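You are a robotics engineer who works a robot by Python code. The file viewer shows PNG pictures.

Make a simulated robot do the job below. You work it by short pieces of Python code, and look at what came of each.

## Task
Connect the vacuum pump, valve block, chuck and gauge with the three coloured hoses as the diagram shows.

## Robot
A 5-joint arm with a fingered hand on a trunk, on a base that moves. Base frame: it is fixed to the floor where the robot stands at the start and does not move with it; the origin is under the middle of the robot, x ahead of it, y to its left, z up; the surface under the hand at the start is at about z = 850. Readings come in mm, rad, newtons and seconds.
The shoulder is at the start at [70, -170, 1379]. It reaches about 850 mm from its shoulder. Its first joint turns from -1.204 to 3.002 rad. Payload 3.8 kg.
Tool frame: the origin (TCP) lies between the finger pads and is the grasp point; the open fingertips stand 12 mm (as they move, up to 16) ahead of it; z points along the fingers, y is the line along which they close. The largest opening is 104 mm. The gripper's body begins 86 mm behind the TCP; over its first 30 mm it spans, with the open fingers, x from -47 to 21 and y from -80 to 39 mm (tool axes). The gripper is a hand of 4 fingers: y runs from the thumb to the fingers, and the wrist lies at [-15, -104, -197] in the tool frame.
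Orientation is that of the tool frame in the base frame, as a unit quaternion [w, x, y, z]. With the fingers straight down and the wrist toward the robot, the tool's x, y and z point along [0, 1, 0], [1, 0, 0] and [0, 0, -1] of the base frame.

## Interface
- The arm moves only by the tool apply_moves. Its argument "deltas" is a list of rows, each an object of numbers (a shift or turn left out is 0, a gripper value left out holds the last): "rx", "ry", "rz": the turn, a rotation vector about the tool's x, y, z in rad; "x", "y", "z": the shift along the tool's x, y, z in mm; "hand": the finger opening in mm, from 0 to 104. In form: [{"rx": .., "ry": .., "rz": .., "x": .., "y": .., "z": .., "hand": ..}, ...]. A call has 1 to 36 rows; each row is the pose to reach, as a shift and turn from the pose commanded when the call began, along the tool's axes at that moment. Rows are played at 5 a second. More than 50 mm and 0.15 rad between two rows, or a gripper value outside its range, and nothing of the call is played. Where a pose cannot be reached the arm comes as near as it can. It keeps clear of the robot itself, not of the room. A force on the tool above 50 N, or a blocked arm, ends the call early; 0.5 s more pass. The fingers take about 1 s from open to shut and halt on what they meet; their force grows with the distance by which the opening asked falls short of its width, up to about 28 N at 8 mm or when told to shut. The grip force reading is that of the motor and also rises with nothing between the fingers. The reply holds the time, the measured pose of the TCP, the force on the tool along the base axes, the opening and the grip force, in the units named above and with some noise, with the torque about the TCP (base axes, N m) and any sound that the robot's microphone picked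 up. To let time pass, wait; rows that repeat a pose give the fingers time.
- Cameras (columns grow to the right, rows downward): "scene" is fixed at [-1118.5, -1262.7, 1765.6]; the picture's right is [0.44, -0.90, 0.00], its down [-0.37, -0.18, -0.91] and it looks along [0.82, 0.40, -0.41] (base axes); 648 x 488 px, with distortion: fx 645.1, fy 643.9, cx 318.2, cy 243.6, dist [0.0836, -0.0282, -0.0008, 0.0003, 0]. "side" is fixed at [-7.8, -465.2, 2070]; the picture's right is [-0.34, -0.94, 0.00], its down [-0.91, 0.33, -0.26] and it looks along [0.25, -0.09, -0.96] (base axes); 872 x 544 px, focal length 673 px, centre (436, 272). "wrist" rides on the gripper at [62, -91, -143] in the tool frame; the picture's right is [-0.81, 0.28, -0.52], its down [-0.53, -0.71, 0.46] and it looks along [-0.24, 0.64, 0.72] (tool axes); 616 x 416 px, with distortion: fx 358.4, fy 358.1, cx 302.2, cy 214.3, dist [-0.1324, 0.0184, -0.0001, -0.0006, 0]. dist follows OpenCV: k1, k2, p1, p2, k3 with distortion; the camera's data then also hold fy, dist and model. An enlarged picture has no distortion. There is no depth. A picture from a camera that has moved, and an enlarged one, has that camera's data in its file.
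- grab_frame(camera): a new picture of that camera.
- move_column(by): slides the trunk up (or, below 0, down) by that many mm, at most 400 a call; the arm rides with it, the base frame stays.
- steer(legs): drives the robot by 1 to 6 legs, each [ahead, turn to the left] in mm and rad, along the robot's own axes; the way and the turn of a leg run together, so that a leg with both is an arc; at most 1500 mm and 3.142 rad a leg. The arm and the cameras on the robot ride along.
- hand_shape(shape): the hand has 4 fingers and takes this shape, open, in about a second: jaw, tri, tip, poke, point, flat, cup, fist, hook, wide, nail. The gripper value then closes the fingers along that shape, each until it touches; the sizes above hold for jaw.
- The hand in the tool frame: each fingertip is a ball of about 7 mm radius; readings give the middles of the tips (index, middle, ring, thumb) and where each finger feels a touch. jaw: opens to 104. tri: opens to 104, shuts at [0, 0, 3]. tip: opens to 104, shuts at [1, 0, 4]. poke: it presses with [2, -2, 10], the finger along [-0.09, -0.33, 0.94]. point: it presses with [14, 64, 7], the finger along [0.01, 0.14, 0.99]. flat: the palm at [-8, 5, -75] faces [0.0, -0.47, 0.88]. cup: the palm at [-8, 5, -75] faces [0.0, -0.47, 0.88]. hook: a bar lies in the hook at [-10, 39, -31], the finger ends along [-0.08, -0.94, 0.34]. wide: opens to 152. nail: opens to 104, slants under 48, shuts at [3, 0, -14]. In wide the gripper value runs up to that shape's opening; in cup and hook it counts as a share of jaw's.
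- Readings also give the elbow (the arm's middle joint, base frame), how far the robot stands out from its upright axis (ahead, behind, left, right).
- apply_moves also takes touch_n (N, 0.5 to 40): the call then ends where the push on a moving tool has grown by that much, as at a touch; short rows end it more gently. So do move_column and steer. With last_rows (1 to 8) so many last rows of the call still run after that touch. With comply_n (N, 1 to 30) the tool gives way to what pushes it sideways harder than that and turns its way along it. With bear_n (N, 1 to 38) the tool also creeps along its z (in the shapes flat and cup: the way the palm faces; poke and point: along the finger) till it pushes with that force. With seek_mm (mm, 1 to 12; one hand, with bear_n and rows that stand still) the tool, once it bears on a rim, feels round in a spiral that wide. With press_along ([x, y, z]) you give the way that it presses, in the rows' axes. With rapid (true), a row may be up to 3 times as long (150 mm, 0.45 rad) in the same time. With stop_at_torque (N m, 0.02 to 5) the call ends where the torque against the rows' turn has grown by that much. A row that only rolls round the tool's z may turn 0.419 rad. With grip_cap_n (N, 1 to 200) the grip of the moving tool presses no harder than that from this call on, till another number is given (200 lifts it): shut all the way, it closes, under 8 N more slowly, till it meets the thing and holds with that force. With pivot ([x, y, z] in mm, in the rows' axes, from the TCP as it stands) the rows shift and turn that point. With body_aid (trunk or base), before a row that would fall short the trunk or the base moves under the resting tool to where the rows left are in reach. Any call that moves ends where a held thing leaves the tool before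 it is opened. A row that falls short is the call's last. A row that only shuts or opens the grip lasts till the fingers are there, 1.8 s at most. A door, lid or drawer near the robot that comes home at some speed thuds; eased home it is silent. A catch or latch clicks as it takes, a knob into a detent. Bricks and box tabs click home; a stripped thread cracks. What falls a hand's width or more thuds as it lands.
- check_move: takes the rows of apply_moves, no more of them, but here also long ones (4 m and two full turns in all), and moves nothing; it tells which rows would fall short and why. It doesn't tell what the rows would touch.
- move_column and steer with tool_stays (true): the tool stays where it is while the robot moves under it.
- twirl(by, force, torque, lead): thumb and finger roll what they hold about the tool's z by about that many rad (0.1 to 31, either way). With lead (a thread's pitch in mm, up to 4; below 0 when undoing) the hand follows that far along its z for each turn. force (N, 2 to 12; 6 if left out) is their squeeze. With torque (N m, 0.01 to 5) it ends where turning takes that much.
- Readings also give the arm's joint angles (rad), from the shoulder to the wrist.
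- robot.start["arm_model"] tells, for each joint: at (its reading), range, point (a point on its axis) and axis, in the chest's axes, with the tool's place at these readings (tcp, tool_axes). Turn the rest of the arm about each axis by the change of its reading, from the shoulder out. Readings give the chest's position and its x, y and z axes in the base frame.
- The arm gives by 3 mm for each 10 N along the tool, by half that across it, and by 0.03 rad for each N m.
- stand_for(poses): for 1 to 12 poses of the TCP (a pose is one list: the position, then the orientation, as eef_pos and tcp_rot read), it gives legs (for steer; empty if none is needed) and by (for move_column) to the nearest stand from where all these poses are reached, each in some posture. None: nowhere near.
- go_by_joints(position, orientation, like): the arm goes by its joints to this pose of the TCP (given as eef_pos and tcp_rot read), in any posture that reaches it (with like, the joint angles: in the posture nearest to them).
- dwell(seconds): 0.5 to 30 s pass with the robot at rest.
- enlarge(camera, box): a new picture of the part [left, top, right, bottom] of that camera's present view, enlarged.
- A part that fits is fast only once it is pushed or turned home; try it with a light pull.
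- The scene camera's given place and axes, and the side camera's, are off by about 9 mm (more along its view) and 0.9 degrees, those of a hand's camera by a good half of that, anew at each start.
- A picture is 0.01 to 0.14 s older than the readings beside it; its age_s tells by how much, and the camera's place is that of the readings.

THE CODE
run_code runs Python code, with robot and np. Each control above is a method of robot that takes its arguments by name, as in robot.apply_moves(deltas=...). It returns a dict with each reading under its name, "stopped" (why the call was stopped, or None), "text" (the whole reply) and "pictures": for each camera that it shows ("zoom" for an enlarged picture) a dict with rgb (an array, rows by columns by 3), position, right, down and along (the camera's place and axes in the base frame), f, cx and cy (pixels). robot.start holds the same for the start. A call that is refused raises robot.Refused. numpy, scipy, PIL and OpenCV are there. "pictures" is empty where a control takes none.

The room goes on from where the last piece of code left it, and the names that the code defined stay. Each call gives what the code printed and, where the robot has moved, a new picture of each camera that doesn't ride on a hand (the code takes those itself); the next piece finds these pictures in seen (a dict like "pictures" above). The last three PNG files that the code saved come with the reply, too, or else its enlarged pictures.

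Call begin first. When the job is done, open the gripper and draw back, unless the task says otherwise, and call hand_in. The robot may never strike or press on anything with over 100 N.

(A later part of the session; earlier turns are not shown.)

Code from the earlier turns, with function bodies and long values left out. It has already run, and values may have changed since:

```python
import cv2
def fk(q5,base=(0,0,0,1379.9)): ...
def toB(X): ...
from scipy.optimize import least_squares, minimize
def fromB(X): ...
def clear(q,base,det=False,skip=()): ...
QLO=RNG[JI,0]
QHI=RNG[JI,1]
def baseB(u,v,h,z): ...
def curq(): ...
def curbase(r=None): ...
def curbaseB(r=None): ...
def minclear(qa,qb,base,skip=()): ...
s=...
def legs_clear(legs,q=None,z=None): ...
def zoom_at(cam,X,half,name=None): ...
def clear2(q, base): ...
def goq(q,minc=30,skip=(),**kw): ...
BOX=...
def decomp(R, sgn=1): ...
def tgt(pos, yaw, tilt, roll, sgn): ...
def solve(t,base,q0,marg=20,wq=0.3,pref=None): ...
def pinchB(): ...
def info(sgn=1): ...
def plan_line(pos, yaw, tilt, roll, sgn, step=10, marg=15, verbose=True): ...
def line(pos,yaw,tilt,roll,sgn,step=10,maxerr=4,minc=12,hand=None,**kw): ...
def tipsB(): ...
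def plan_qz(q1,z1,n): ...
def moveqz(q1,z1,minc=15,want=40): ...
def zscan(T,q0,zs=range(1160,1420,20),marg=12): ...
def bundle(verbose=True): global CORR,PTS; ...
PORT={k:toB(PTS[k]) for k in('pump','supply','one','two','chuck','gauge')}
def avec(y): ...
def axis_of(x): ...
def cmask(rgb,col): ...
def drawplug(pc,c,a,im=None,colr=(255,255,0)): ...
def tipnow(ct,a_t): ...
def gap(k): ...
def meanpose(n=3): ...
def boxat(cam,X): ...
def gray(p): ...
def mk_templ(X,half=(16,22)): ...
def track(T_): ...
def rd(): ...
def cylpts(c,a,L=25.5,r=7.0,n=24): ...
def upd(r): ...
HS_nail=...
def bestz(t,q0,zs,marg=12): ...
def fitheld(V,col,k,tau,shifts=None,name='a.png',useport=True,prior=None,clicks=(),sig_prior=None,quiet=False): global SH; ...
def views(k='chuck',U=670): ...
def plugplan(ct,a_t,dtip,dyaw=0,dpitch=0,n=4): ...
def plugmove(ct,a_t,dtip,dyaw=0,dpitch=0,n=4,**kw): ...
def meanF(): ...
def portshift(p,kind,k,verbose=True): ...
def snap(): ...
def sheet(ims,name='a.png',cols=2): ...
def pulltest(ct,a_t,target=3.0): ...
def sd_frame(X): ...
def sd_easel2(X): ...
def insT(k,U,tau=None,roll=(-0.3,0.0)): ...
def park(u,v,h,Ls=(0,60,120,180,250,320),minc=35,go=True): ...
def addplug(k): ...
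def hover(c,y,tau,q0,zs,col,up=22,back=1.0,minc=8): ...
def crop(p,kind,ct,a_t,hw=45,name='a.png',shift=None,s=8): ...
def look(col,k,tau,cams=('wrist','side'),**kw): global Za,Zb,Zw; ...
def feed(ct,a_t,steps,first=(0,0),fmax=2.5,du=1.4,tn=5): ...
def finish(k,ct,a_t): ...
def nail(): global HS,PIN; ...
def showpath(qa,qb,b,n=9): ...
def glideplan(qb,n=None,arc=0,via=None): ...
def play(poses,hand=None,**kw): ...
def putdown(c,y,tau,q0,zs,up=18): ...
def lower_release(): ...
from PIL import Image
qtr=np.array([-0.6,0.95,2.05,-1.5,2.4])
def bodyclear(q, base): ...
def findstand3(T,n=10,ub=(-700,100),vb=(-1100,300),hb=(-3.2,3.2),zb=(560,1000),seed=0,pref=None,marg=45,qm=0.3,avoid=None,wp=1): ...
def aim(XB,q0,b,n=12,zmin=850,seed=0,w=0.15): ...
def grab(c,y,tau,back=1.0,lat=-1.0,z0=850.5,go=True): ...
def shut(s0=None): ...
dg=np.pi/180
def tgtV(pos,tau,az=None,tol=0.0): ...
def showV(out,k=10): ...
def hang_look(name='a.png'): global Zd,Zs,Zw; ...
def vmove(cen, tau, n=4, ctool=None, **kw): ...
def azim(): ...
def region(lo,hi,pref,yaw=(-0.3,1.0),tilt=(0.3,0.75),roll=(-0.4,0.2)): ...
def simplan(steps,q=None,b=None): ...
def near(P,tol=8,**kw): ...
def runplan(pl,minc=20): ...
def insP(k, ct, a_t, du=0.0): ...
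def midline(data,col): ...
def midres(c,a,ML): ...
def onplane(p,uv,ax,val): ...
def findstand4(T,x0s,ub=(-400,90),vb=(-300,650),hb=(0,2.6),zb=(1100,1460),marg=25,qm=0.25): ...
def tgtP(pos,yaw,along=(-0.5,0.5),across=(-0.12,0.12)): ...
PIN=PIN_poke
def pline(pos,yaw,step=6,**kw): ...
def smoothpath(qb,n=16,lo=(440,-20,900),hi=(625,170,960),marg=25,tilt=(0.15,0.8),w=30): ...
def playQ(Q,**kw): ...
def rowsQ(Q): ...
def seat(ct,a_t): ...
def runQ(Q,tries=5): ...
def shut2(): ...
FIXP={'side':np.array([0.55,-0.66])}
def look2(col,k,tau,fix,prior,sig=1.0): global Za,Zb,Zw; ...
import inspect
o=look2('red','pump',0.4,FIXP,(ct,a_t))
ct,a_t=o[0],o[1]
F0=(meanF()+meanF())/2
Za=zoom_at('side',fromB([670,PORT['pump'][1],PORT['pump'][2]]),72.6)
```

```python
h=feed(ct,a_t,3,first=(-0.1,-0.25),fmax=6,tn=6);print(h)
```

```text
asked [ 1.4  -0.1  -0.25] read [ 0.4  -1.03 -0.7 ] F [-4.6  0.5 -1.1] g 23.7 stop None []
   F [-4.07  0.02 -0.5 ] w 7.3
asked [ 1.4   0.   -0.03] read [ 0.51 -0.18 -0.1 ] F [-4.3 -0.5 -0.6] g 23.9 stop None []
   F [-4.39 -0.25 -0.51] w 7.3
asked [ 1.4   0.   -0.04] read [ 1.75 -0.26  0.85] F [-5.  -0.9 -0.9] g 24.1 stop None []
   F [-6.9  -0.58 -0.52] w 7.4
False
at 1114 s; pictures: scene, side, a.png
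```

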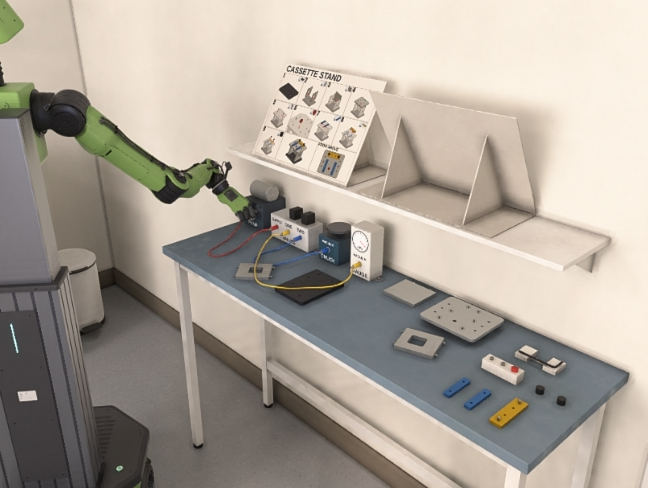

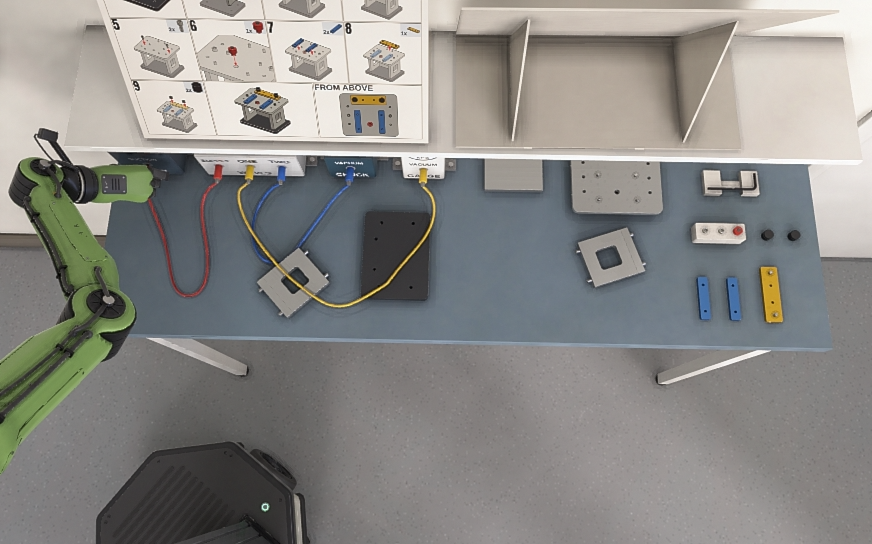

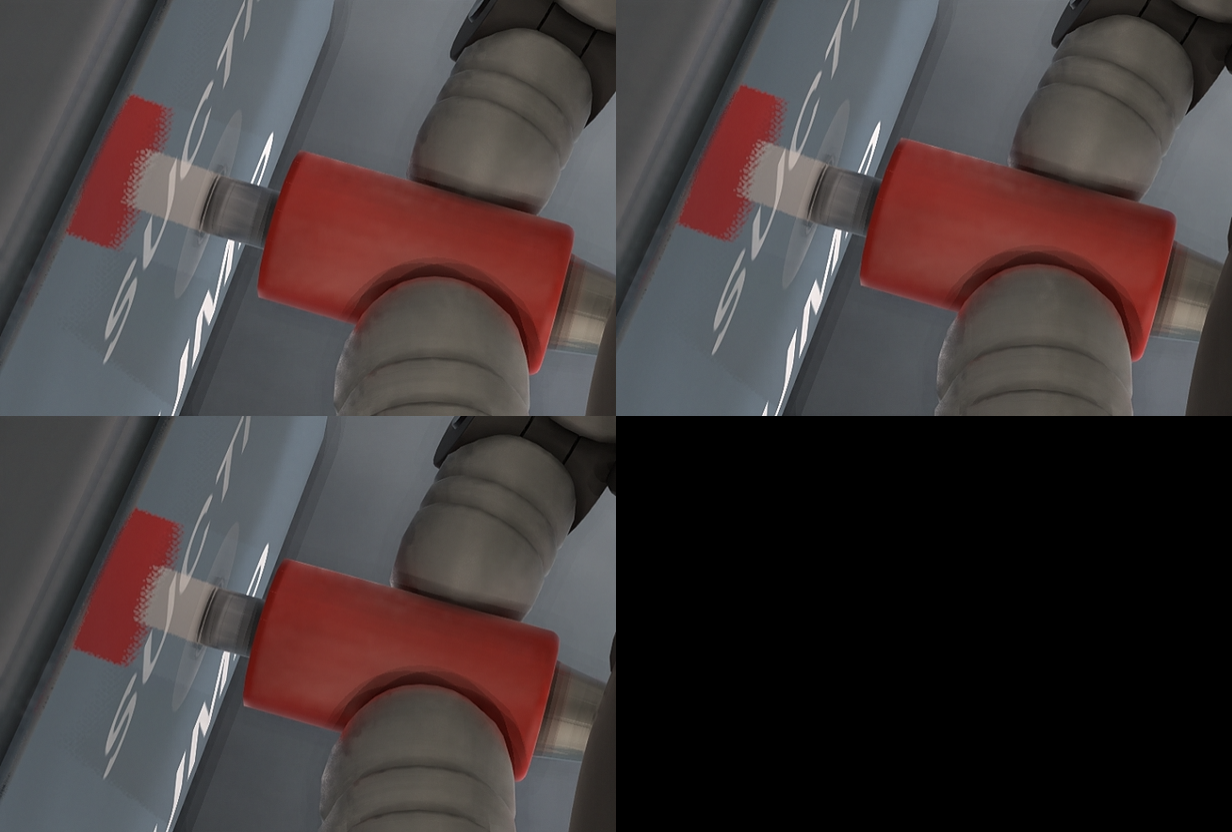

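```python
h=feed(ct,a_t,9,first=(-0.1,-0.05),fmax=15,tn=7);print(h)
```

```text
asked [ 1.4  -0.1  -0.05] read [ 2.47 -0.6  -0.7 ] F [-6.7  0.4  1. ] g 23.8 stop None []
   F [-8.37  0.55  0.23] w 7.8
asked [1.4  0.05 0.  ] read [ 0.53 -0.13  0.21] F [-10.2   0.4  -1.1] g 24.2 stop None []
   F [-10.08   0.72  -1.72] w 7.9
asked [ 1.4   0.11 -0.46] read [-0.04  3.08 -0.66] F [-11.    1.4  -0.5] g 24.3 stop None []
   F [-11.65   0.58  -0.71] w 7.9
asked [ 1.4   0.06 -0.11] read [ 1.87 -2.06 -1.7 ] F [-8.3  1.1 -0.2] g 23.9 stop None []
   F [-8.58  0.28 -1.04] w 7.9
True
at 1119 s; pictures: scene, side, a.png
```

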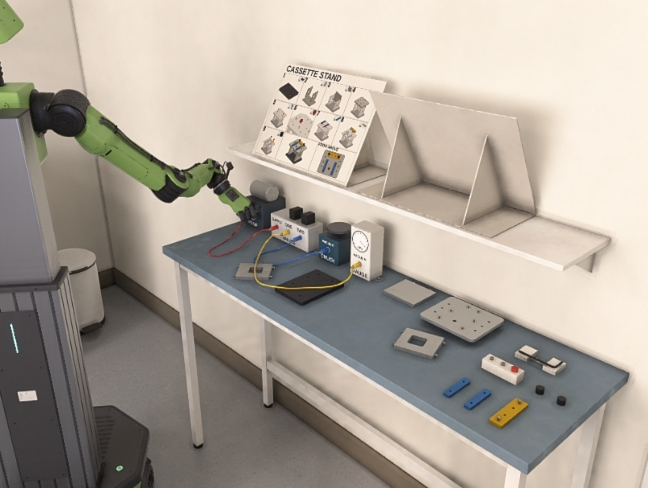

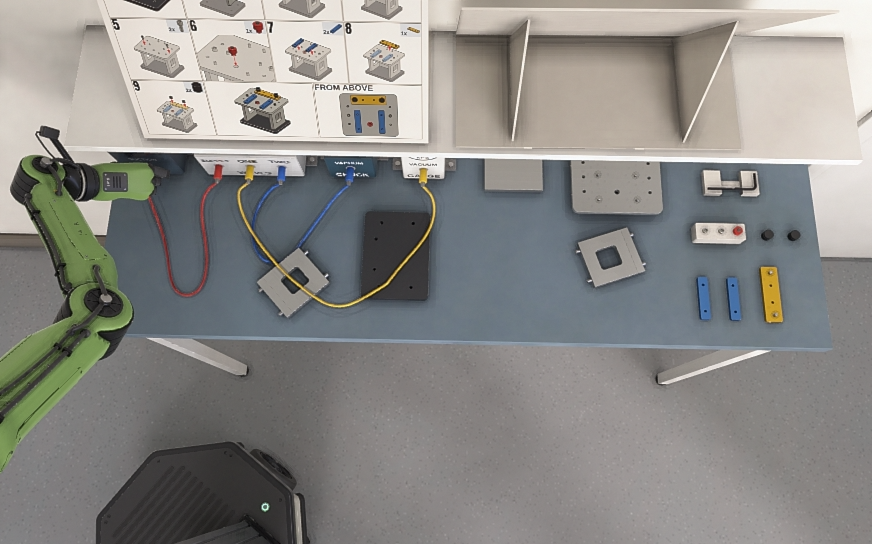

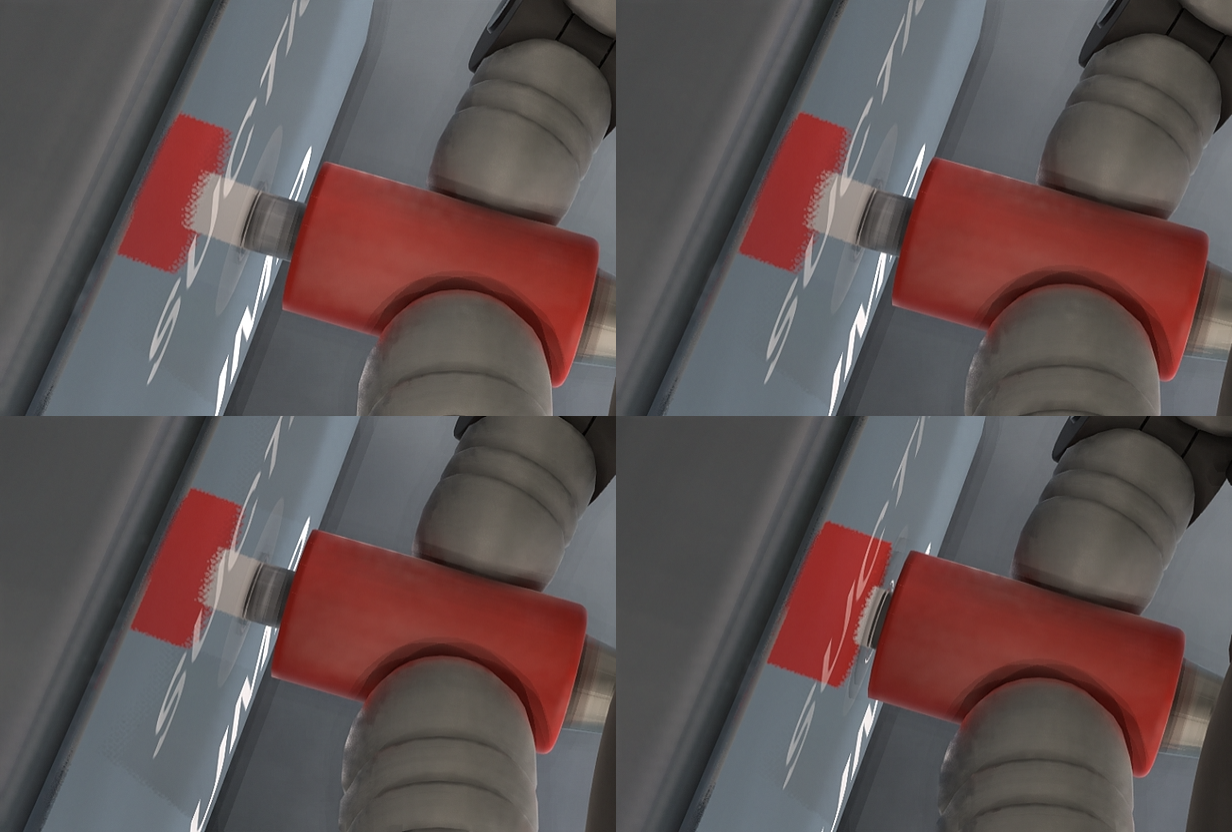

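```python
seat(ct,a_t)
```

```text
asked [1.8 0.  0. ] read [ 2.33 -0.46  1.04] F [-9.9  0.1 -1.8] g 23.9 stop None []
F [-9.85  0.39 -1.15]
asked [1.4 0.  0. ] read [ 0.19  0.02 -0.  ] F [-14.8   0.6  -1.7] g 23.7 stop None []
F [-13.6    0.59  -2.65]
F [-13.76   0.84  -2.61]
asked [-1.8  0.   0. ] read [0. 0. 0.] F [-10.3  -0.1  -3. ] g 24.2 stop None []
F [-11.02   0.42  -2.56]
asked [-1.8  0.   0. ] read [-0.16  0.05  0.05] F [-8.   0.4 -2.4] g 23.2 stop None []
F [-8.36 -0.05 -2.86]
asked [-1.8  0.   0. ] read [-0.8  -0.03 -0.14] F [-2.6 -0.6 -2.9] g 23.8 stop None []
F [-2.91  0.67 -2.65]
asked [-1.  0.  0.] read [-0.09 -0.04  0.  ] F [-1.9  1.4 -2.3] g 23.7 stop None []
F [-2.06  1.39 -3.07]
asked [-1.  0.  0.] read [-2.16  0.88  0.4 ] F [ 2.4  1.5 -2.7] g 23.7 stop None []
F [ 0.82  1.87 -2.58]
asked [-1.  0.  0.] read [-0.09 -0.04 -0.1 ] F [ 3.7  1.4 -1.9] g 23.4 stop None []
F [ 3.16  1.03 -2.03]
asked [1.42 0.   0.  ] read [ 0.1  -0.12  0.15] F [ 0.2  2.1 -2.8] g 24.2 stop None []
F [-0.58  1.52 -3.82]
asked [ 2.    0.54 -1.3 ] read [ 1.67 -0.24 -1.17] F [-4.7 -1.7 -0.4] g 24.1 stop None []
asked [ 2.   -0.31 -0.09] read [ 0.55 -0.13 -0.11] F [-8.9  0.2 -0.1] g 23.4 stop None []
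home [-8.32 -0.03 -0.09]
asked [-3.74 -0.01 -0.02] read [-0.63 -0.06 -0.04] F [1.5 0.7 2.2] g 11.1 stop None []
[ 0.61 -0.39  1.96]
at 1135 s; pictures: scene, side, a.png
```

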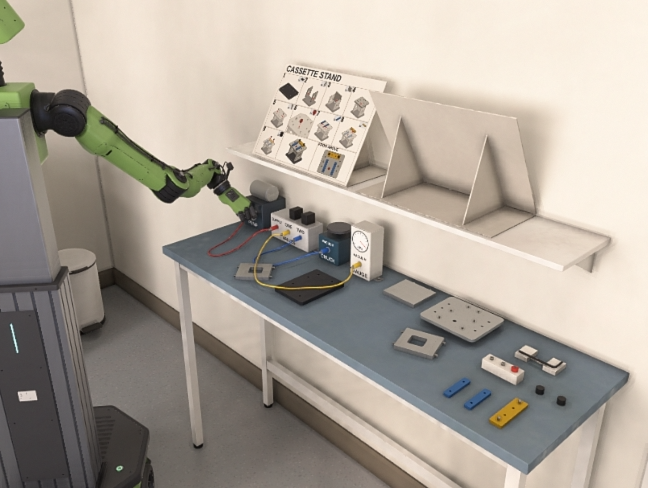

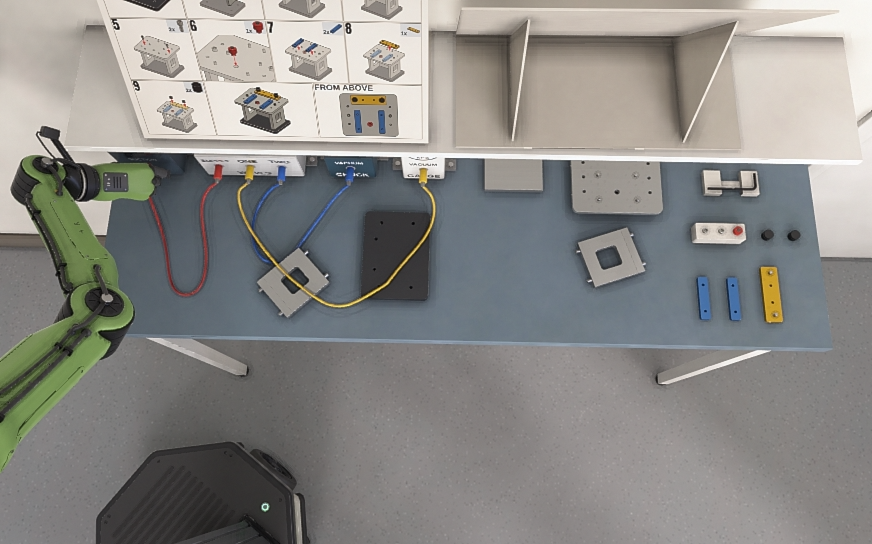

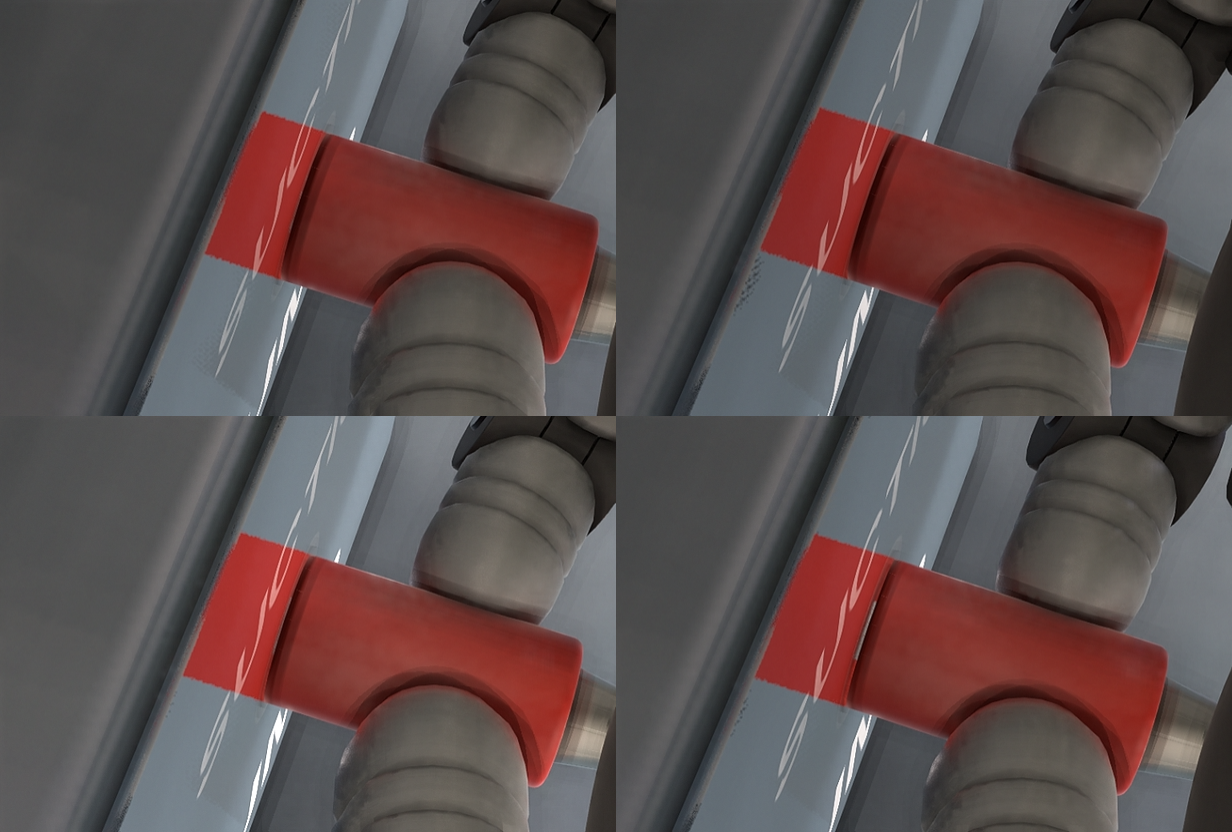

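```python
r=upd(robot.apply_moves(deltas=[{'hand':12},{'hand':18}]))
print(r['text'][-600:])
addplug('pump')
info(1);print(clear(det=True))
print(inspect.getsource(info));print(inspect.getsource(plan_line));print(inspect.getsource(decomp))
s=snap();sheet([s])
```

```text
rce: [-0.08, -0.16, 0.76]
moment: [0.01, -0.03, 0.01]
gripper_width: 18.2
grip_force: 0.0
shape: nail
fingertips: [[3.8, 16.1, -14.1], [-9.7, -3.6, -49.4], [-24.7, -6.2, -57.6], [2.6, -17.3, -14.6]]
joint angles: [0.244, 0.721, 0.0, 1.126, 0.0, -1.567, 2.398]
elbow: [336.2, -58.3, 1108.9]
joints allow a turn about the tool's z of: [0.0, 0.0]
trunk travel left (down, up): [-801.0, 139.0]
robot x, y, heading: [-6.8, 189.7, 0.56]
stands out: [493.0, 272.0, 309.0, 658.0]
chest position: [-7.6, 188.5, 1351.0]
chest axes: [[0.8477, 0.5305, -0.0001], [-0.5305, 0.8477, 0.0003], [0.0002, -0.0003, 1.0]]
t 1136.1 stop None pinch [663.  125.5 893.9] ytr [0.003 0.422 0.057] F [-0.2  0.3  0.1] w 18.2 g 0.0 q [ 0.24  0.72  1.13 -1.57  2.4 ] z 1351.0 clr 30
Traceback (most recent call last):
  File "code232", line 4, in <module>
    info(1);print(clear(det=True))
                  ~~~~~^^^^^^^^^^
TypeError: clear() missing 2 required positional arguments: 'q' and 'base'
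at 1136 s; pictures: scene, side
```

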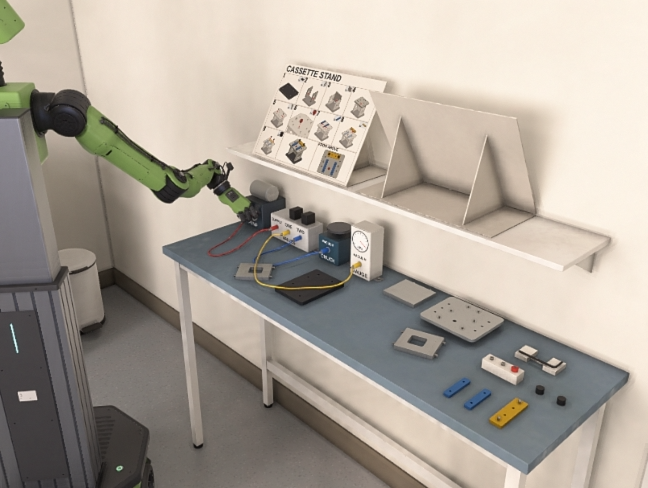

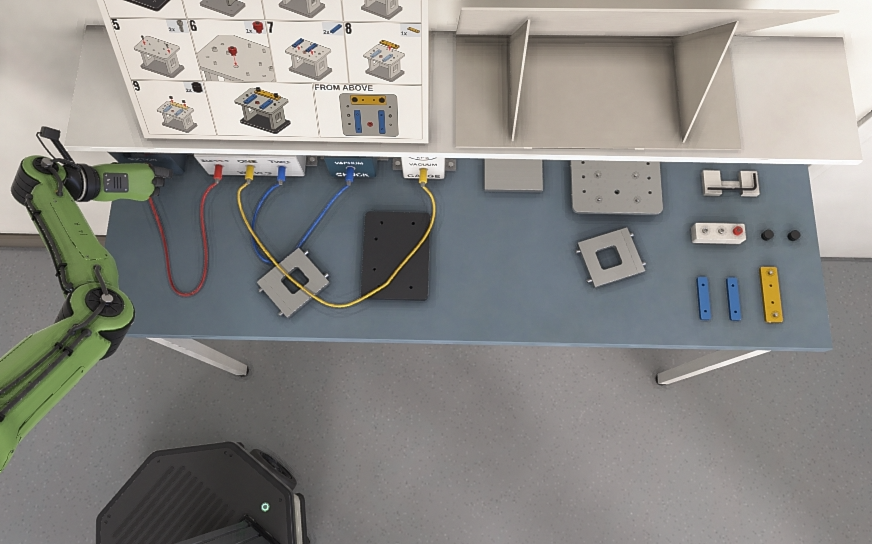

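```python
s=snap();sheet([s])
```

```text
at 1136 s; pictures: a.png
```

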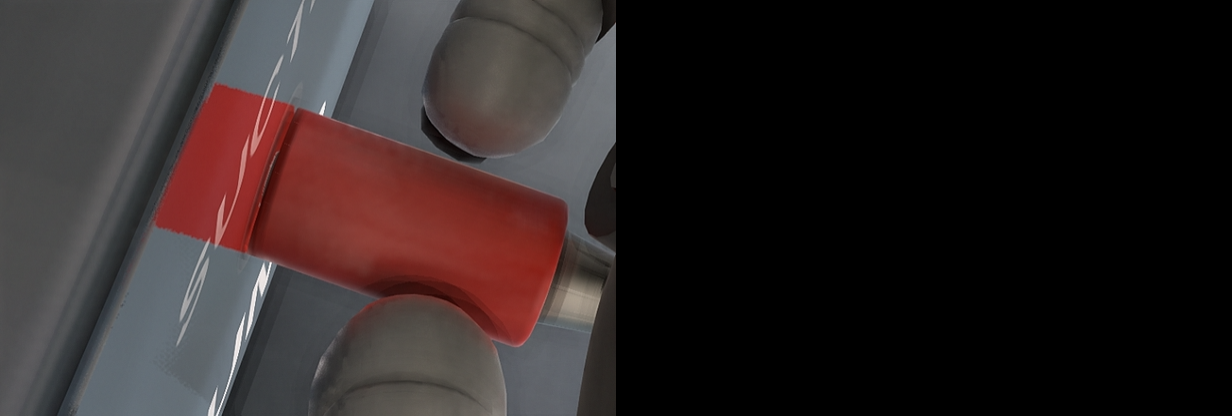

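```python
p0=pinchB()
rg=((-0.15,0.15),(0.3,0.55),(-0.1,0.2))
r=line(p0+[-3,0,8],*rg,1,step=3,minc=8,touch_n=4)
s1=snap()
r=line(p0+[-15,0,24],*rg,1,step=5,minc=8,touch_n=4)
s2=snap();sheet([s1,s2])
print(clear(curq(),curbase(),det=True))
```

```text
plan n 3 err 0.0 clr 31 dq 0.02 end ytr [-0.006  0.415  0.051] q [ 0.25  0.72  1.15 -1.61  2.4 ]
t 1137.5 stop None pinch [659.5 125.4 903.4] ytr [-0.007  0.417  0.049] F [ 0.6  0.4 -0.4] w 18.4 g 0.1 q [ 0.24  0.73  1.15 -1.61  2.4 ] z 1351.1 clr 34
plan n 4 err 0.0 clr 38 dq 0.03 end ytr [-0.038  0.388  0.017] q [ 0.24  0.73  1.22 -1.72  2.39]
t 1138.9 stop None pinch [649.3 125.3 916.9] ytr [-0.036  0.389  0.015] F [ 0.4 -0.5  0.3] w 18.4 g 0.0 q [ 0.24  0.73  1.21 -1.72  2.39] z 1351.1 clr 48
{'bench': (58, 10), 'wall': (108, 21), 'shelf': (60, 8), 'easel1': (133, 7), 'pump': (23, 14), 'valve': (47, 12), 'knobs': (128, 12), 'chuck': (283, 12), 'gauge': (425, 12), 'plate': (362, 12), 'plug_two': (192, 12), 'plug_chuck': (321, 12), 'apron': (81, 10), 'legFL': (204, 19), 'legFR': (1110, 4), 'legRL': (106, 13), 'legRR': (1154, 12), 'floor': (911, 10), 'machine': (1298, 0), 'plug_gauge': (458, 12), 'plug_one': (133, 12), 'motor0': (48, 15), 'motor1': (50, 15), 'motor2': (54, 15), 'motor3': (60, 15), 'motor4': (67, 15), 'bracket0': (94, 21), 'bracket1': (93, 21), 'bracket2': (102, 21), 'bracket3': (121, 21), 'plug_supply': (77, 12), 'plug_pump': (11, 13), 'easel2': (238, 16)}
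at 1139 s; pictures: scene, side, a.png
```

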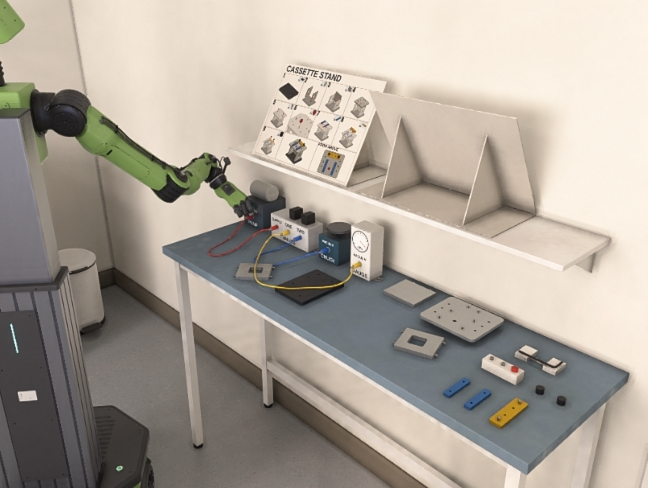

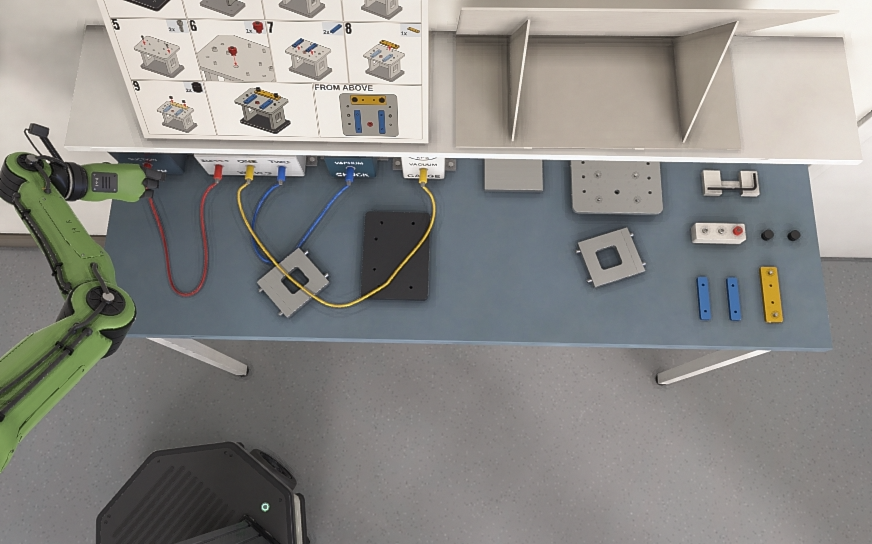

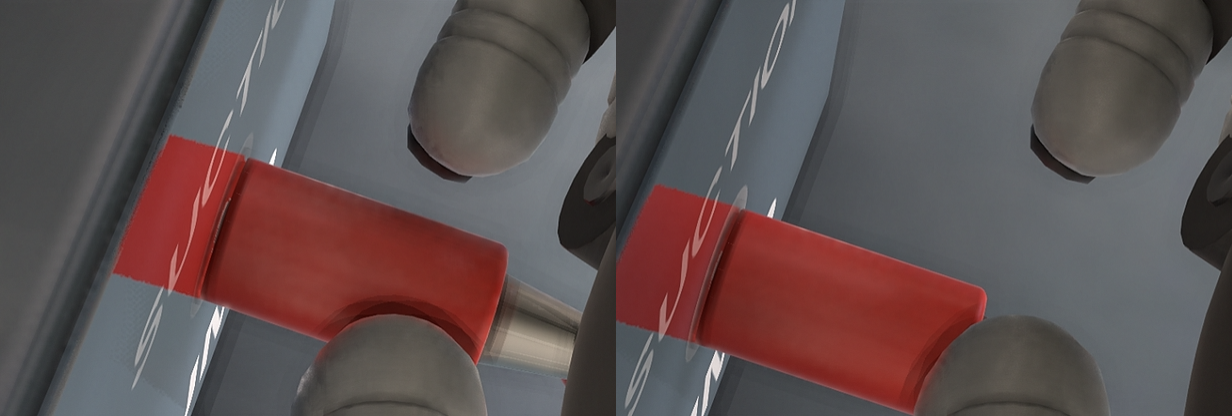

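```python
rg=((-0.5,0.5),(0.1,0.8),(-0.4,0.4))
r=line([570,120,955],*rg,1,step=10,minc=12,touch_n=5)
ims=[]
for k in PORT:
    Z=zoom_at('side',fromB([668,PORT[k][1],PORT[k][2]]),72.6)
    im=Z['rgb'];h,w=im.shape[:2];print(k,im.shape)
    im=im[h//2-130:h//2+130,w//2-130:w//2+130];im=np.clip((im/255.)**0.75*255,0,255).astype(np.uint8)
    im=cv2.resize(im,(400,400),interpolation=cv2.INTER_CUBIC);cv2.putText(im,k,(5,390),0,0.8,(255,255,0),2);ims.append(im)
Image.fromarray(np.vstack([np.hstack(ims[:3]),np.hstack(ims[3:6])])).save('c.png')
```

```text
plan n 9 err 0.0 clr 56 dq 0.11 end ytr [ 0.138  0.355 -0.124] q [-0.04  0.79  1.7  -1.98  2.36]
t 1143.0 stop None pinch [568.5 120.1 956.6] ytr [ 0.128  0.358 -0.126] F [-0.1  0.1 -0.3] w 18.4 g 0.1 q [-0.04  0.79  1.71 -1.99  2.37] z 1351.1 clr 92
pump (544, 872, 3)
supply (544, 872, 3)
one (544, 872, 3)
two (544, 872, 3)
chuck (544, 872, 3)
gauge (544, 872, 3)
at 1143 s; pictures: scene, side, c.png
```

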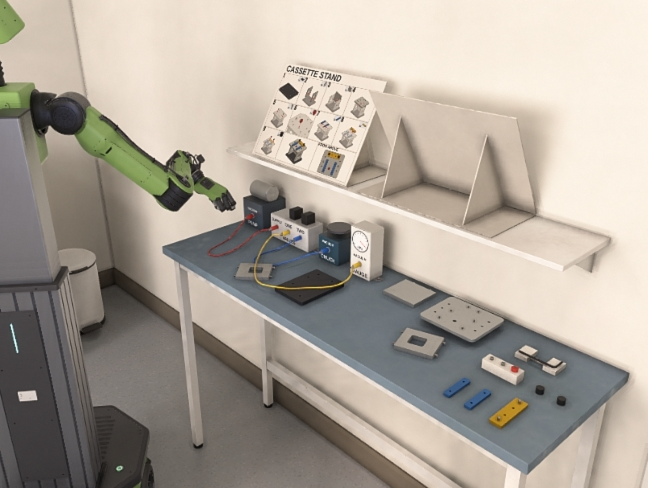

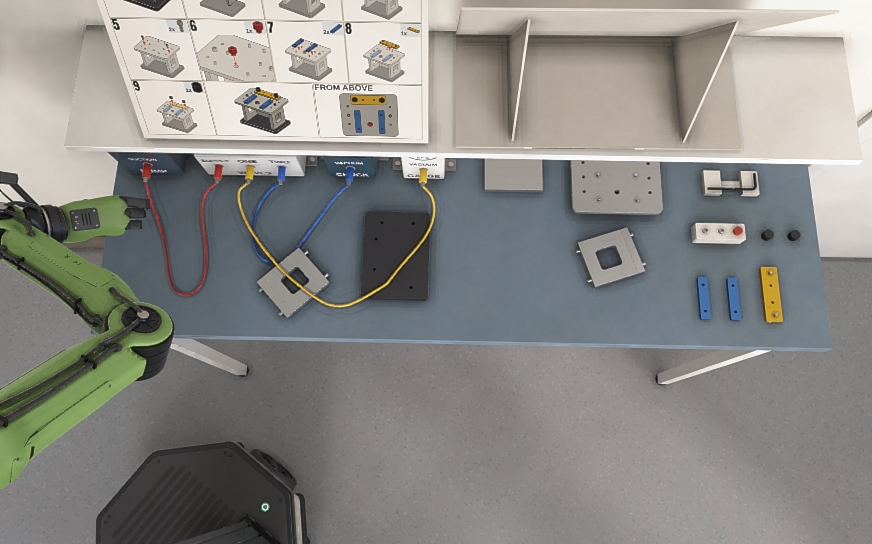

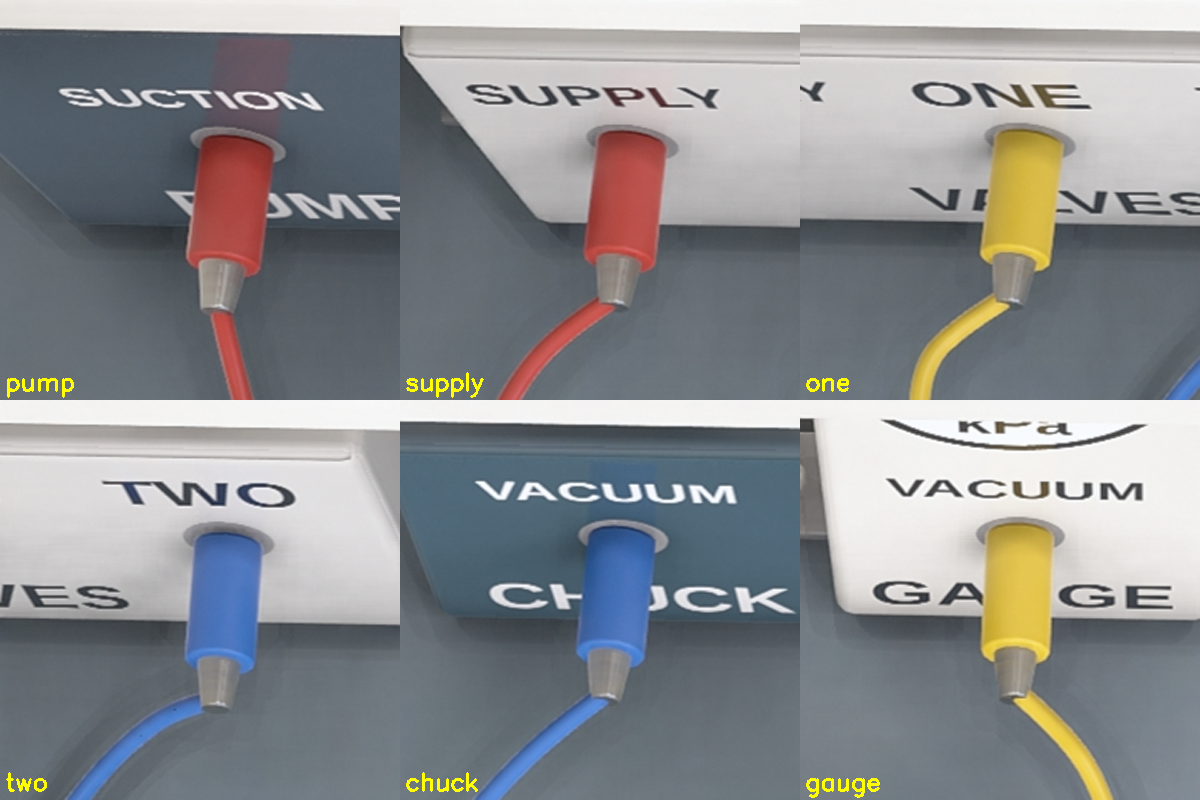

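```python
print(curbaseB(),curbase(),qtr,SH)
```

```text
[ -75.236  173.11     0.929 1351.1  ] (-7.6, 188.6, 0.5591823067658378, 1351.1) [-0.6   0.95  2.05 -1.5   2.4 ] {'wrist': array([ 0.931, -1.082]), 'side': array([ 0.55, -0.66])}
at 1143 s; pictures: none, as the robot has not moved
```

```python
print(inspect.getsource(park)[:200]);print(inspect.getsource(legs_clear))
P2=np.array([664,PORT['two'][1],895.0])
for b in [curbaseB(),np.array([-75,-83,0.929,1351])]:
    bb=baseB(*b)
    q,e=solve(tgt(P2,(-0.03,0.03),(0.35,0.5),(-0.05,0.08),1),bb,np.array([0.24,0.72,1.13,-1.57,2.4]),marg=20)
    p,R,_=fk(q,bb);print(b,q.round(2),round(e,1),np.round(decomp(R),2));print({k:v for k,v in clear(q,bb,det=True).items() if v[0]<60})
pl=simplan([('a',near([520,100,1010],tol=15,yaw=(-0.5,0.7),tilt=(0.1,0.9),roll=(-0.5,0.4)))])
```

```text
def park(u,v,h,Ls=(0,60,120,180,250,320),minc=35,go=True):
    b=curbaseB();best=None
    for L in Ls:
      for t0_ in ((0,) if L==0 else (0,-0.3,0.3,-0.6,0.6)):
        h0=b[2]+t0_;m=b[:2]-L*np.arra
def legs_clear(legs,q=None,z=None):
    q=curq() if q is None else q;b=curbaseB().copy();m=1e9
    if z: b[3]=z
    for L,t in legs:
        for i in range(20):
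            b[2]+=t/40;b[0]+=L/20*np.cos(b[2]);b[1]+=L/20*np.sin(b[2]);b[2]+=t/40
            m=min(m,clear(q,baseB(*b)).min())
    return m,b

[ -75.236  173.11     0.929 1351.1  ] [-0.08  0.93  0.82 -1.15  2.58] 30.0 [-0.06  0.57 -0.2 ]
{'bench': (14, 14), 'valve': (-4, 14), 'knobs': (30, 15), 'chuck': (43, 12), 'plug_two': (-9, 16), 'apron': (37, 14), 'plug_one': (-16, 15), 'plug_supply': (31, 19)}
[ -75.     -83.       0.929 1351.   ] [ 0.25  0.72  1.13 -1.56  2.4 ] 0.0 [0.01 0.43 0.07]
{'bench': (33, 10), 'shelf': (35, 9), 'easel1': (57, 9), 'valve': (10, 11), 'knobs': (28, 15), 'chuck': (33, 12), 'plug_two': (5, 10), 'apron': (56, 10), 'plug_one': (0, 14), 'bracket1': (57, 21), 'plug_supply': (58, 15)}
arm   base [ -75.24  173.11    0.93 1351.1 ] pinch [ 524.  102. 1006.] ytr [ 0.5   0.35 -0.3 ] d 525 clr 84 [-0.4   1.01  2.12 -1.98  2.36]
at 1143 s; pictures: none, as the robot has not moved
```

```python
print(np.array(HS_nail) if not isinstance(HS_nail,tuple) else HS_nail); print(PIN,BOX['plug_one'],BOX['plug_two'],BOX['valve'])
bb=baseB(-75,-83,0.929,1351)
```

```text
[[   2.6   19.   -14.     7. ]
 [   3.    33.   -20.     9. ]
 [   7.    46.   -40.    11. ]
 [   2.   -20.   -14.5    7. ]
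 [   2.   -43.   -20.    10. ]
 [   3.   -47.   -55.    18. ]
 [ -18.    25.   -50.    19. ]
 [ -18.     0.   -50.    15. ]
 [ -12.    15.   -90.    32. ]
 [ -12.   -40.  -100.    36. ]
 [ -15.   -70.  -150.    42. ]
 [  62.   -91.  -143.    23. ]
 [  30.   -95.  -150.    20. ]]
[  2.6   0.  -14.4] ([645, np.float64(-75.49093103396304), 888], [681, np.float64(-61.49093103396304), 903]) ([645, np.float64(-135.45222364341126), 888], [681, np.float64(-121.45222364341126), 903]) ([681, -166, 850], [770, 34, 938])
at 1143 s; pictures: none, as the robot has not moved
```

```python
P2=np.array([662,PORT['two'][1],895.0])
def best_base(roll,tilt):
    out=[]
    def f(x):
        q=x[:5];b=baseB(x[5],x[6],x[7],x[8]);p,R,_=fk(q,b)
        c=clear2(q,b)
        return np.r_[tgt(P2,0.0,tilt,roll,1)(p,R),np.maximum(0,45-c)/6,0.01*(x[5]+75),0.01*(x[6]+83),3*(x[7]-0.929),0.01*(x[8]-1351),5*np.maximum(0,q-(QHI-0.15))*20,5*np.maximum(0,QLO+0.15-q)*20]
    s=least_squares(f,np.r_[0.24,0.72,1.13,-1.57,2.4,-75,-83,0.929,1351],x_scale=[.01]*5+[5,5,.01,5])
    x=s.x;q=x[:5];b=baseB(*x[5:]);p,R,_=fk(q,b)
    print('roll',roll,'tilt',tilt,x.round(2),np.round(decomp(R),2),{k:v for k,v in clear(q,b,det=True).items() if v[0]<45});return x
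for roll in (0.07,0.15,0.22):
    for tilt in (0.42,0.52): best_base(roll,tilt)
print(QLO,QHI)
```

```text
roll 0.07 tilt 0.42 [   0.25    0.71    1.14   -1.58    2.4   -75.18  -82.93    0.92 1347.44] [0.   0.42 0.07] {'bench': (33, 10), 'shelf': (34, 9), 'valve': (12, 10), 'knobs': (30, 15), 'chuck': (35, 12), 'plug_two': (5, 10), 'plug_one': (0, 14)}
roll 0.07 tilt 0.52 [   0.15    0.75    1.21   -1.54    2.53  -73.64  -79.86    0.95 1348.78] [0.   0.52 0.07] {'bench': (34, 10), 'valve': (12, 10), 'knobs': (33, 15), 'chuck': (36, 12), 'plug_two': (5, 10), 'plug_one': (1, 14)}
roll 0.15 tilt 0.42 [   0.32    0.67    1.18   -1.6     2.34  -77.11  -87.17    0.85 1331.93] [0.   0.42 0.15] {'bench': (32, 10), 'shelf': (28, 9), 'valve': (12, 10), 'knobs': (30, 15), 'chuck': (34, 12), 'plug_two': (5, 10), 'plug_one': (2, 14)}
roll 0.15 tilt 0.52 [   0.21    0.7     1.19   -1.5     2.5   -76.33  -86.36    0.91 1353.21] [0.   0.52 0.15] {'bench': (32, 10), 'shelf': (41, 9), 'valve': (12, 10), 'knobs': (33, 15), 'chuck': (35, 12), 'plug_two': (5, 10), 'plug_one': (2, 14)}
roll 0.22 tilt 0.42 [   0.38    0.62    1.21   -1.6     2.31  -76.53  -91.6     0.79 1321.59] [0.   0.42 0.22] {'bench': (30, 10), 'shelf': (23, 9), 'valve': (12, 10), 'knobs': (30, 15), 'chuck': (33, 12), 'plug_two': (5, 10), 'plug_one': (4, 14)}
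roll 0.22 tilt 0.52 [   0.26    0.66    1.17   -1.46    2.48  -78.55  -92.76    0.86 1356.95] [0.   0.52 0.22] {'bench': (31, 10), 'shelf': (37, 9), 'valve': (12, 10), 'knobs': (33, 15), 'chuck': (34, 12), 'plug_two': (5, 10), 'plug_one': (4, 14)}
[-1.152 -0.401  0.035 -2.007 -3.002] [2.967 2.566 2.513 2.007 3.002]
at 1143 s; pictures: none, as the robot has not moved
```

```python
runplan(pl)
park(-77,-89,0.89,go=False)
```

```text
STOPPED out of reach, approached as far as the arm can: row 1 (row 1: joint 4 at its end (1 is at the shoulder); short by 18.0 mm and 0.07 rad)
t 1143.3 stop out of reach, approached as far as the arm can: row 1 (row 1: joint 4 at its end (1 is at the shoulder); short by 18.0 mm and 0.07 rad) pinch [568.4 120.1 956.6] ytr [ 0.128  0.358 -0.126] F [-0.6 -0.   0.6] w 18.4 g 0.0 q [-0.04  0.79  1.71 -1.99  2.37] z 1351.1 clr 92
Traceback (most recent call last):
  File "code240", line 1, in <module>
    runplan(pl)
    ~~~~~~~^^^^
  File "code171", line 5, in runplan
    if r and r['stopped']: raise Exception('stopped')
                           ^^^^^^^^^^^^^^^^^^^^^^^^^^
Exception: stopped
at 1143 s; pictures: scene, side
```

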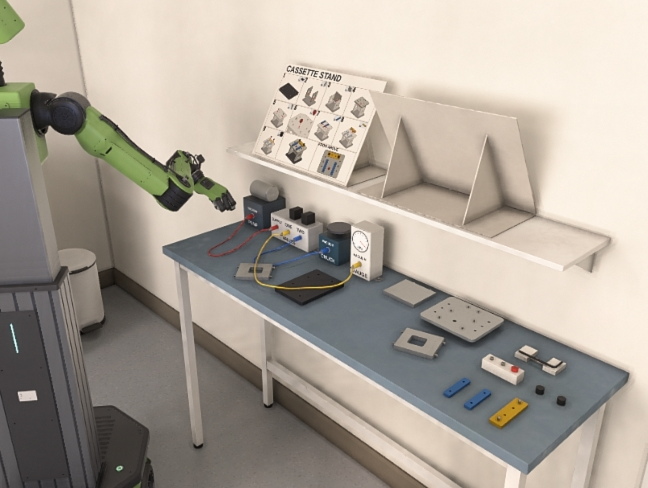

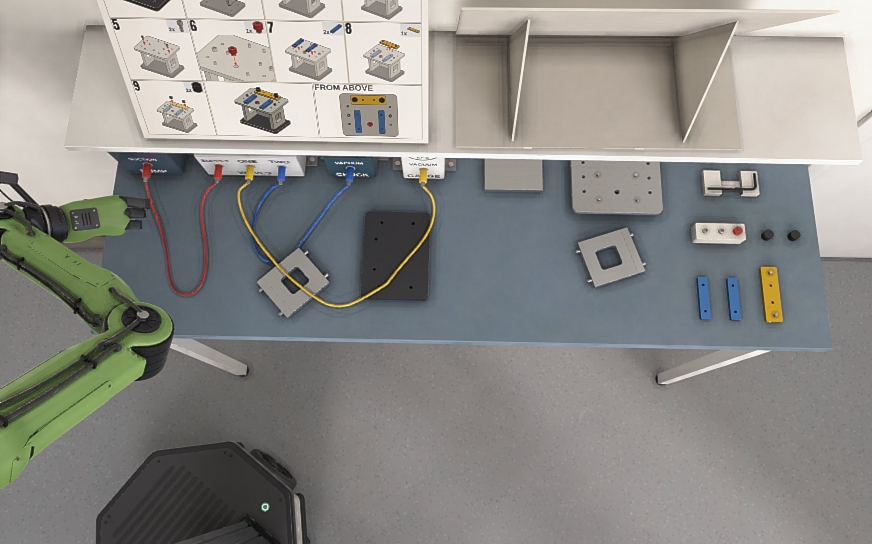

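```python
b=curbase()
for q in ([-0.04,0.79,1.71,-1.88,2.37],[-0.15,0.87,1.80,-1.80,2.37],[-0.3,0.95,1.98,-1.80,2.37],[-0.4,1.01,2.12,-1.85,2.37]):
    q=np.array(q);p,R,_=fk(q,b);print(q,toB(p+R@PIN).round(0),np.round(decomp(R),2),round(clear(q,b).min()),round(minclear(curq(),q,b)))
```

```text
[-0.04  0.79  1.71 -1.88  2.37] [583. 136. 954.] [ 0.2   0.41 -0.07] 71 71
[-0.15  0.87  1.8  -1.8   2.37] [587. 127. 968.] [ 0.33  0.46 -0.12] 79 79
[-0.3   0.95  1.98 -1.8   2.37] [559. 128. 985.] [ 0.49  0.45 -0.18] 81 81
[-0.4   1.01  2.12 -1.85  2.37] [ 531.  127. 1001.] [ 0.58  0.41 -0.23] 86 82
at 1143 s; pictures: none, as the robot has not moved
```

```python
r=goq([-0.04,0.79,1.71,-1.85,2.37],touch_n=6);info()
if not r['stopped']:
    r=goq([-0.4,1.01,2.12,-1.80,2.37]);info()
    park(-77,-89,0.89,go=False)
```

```text
t 1145.0 stop None pinch [587.4 141.8 953.3] ytr [ 0.225  0.419 -0.064] F [-0.1 -0.   0.2] w 18.4 g 0.1 q [-0.04  0.79  1.71 -1.85  2.36] z 1351.0 clr 93
t 1146.7 stop None pinch [534.  137.3 998.5] ytr [ 0.621  0.438 -0.207] F [-0.6  0.7 -0.1] w 18.4 g 0.0 q [-0.42  1.02  2.13 -1.79  2.39] z 1351.0 clr 85
park [[0.0, 0.63], [-262.1, 0.0], [0.0, -0.67]] clr 84
at 1147 s; pictures: scene, side
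```

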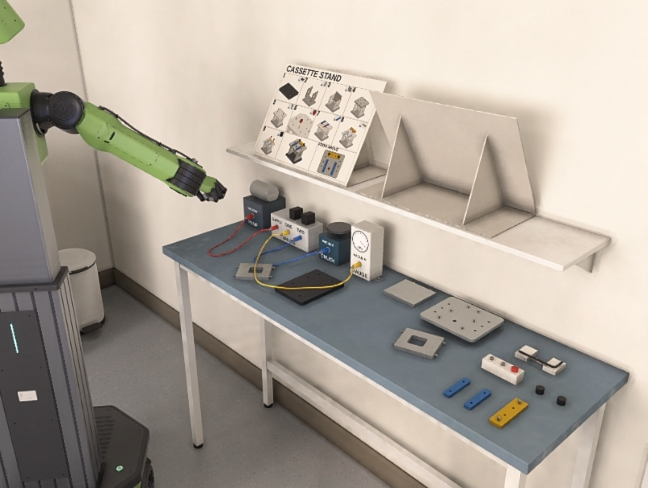

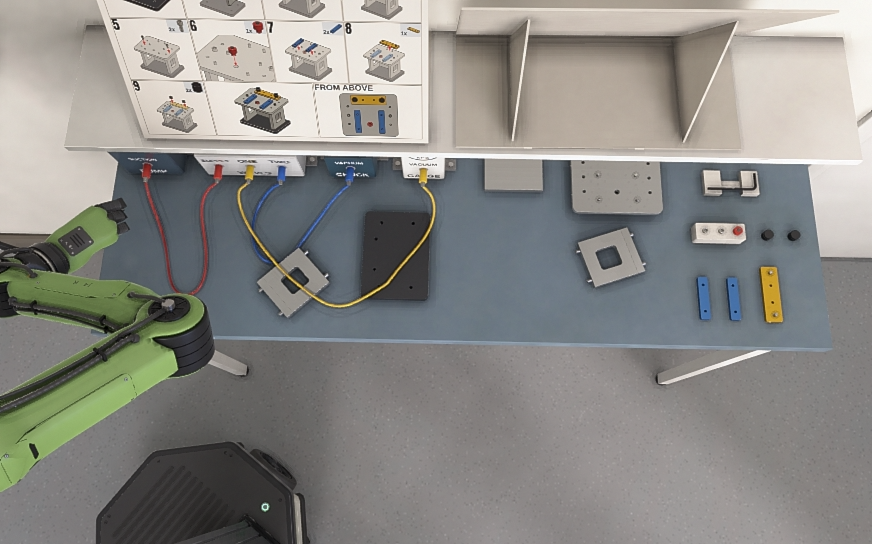

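```python
park(-77,-89,0.89);info();print(curbaseB())
```

```text
park [[0.0, 0.63], [-262.1, 0.0], [0.0, -0.67]] clr 84
at [ -73.999  -85.517    0.907 1349.6  ]
t 1152.8 stop None pinch [ 534.7 -135.8  998.7] ytr [ 0.6    0.437 -0.206] F [-0.5 -0.2 -0.7] w 18.4 g 0.1 q [-0.41  1.02  2.13 -1.79  2.39] z 1349.6 clr 87
[ -73.999  -85.517    0.907 1349.6  ]
at 1153 s; pictures: scene, side
```

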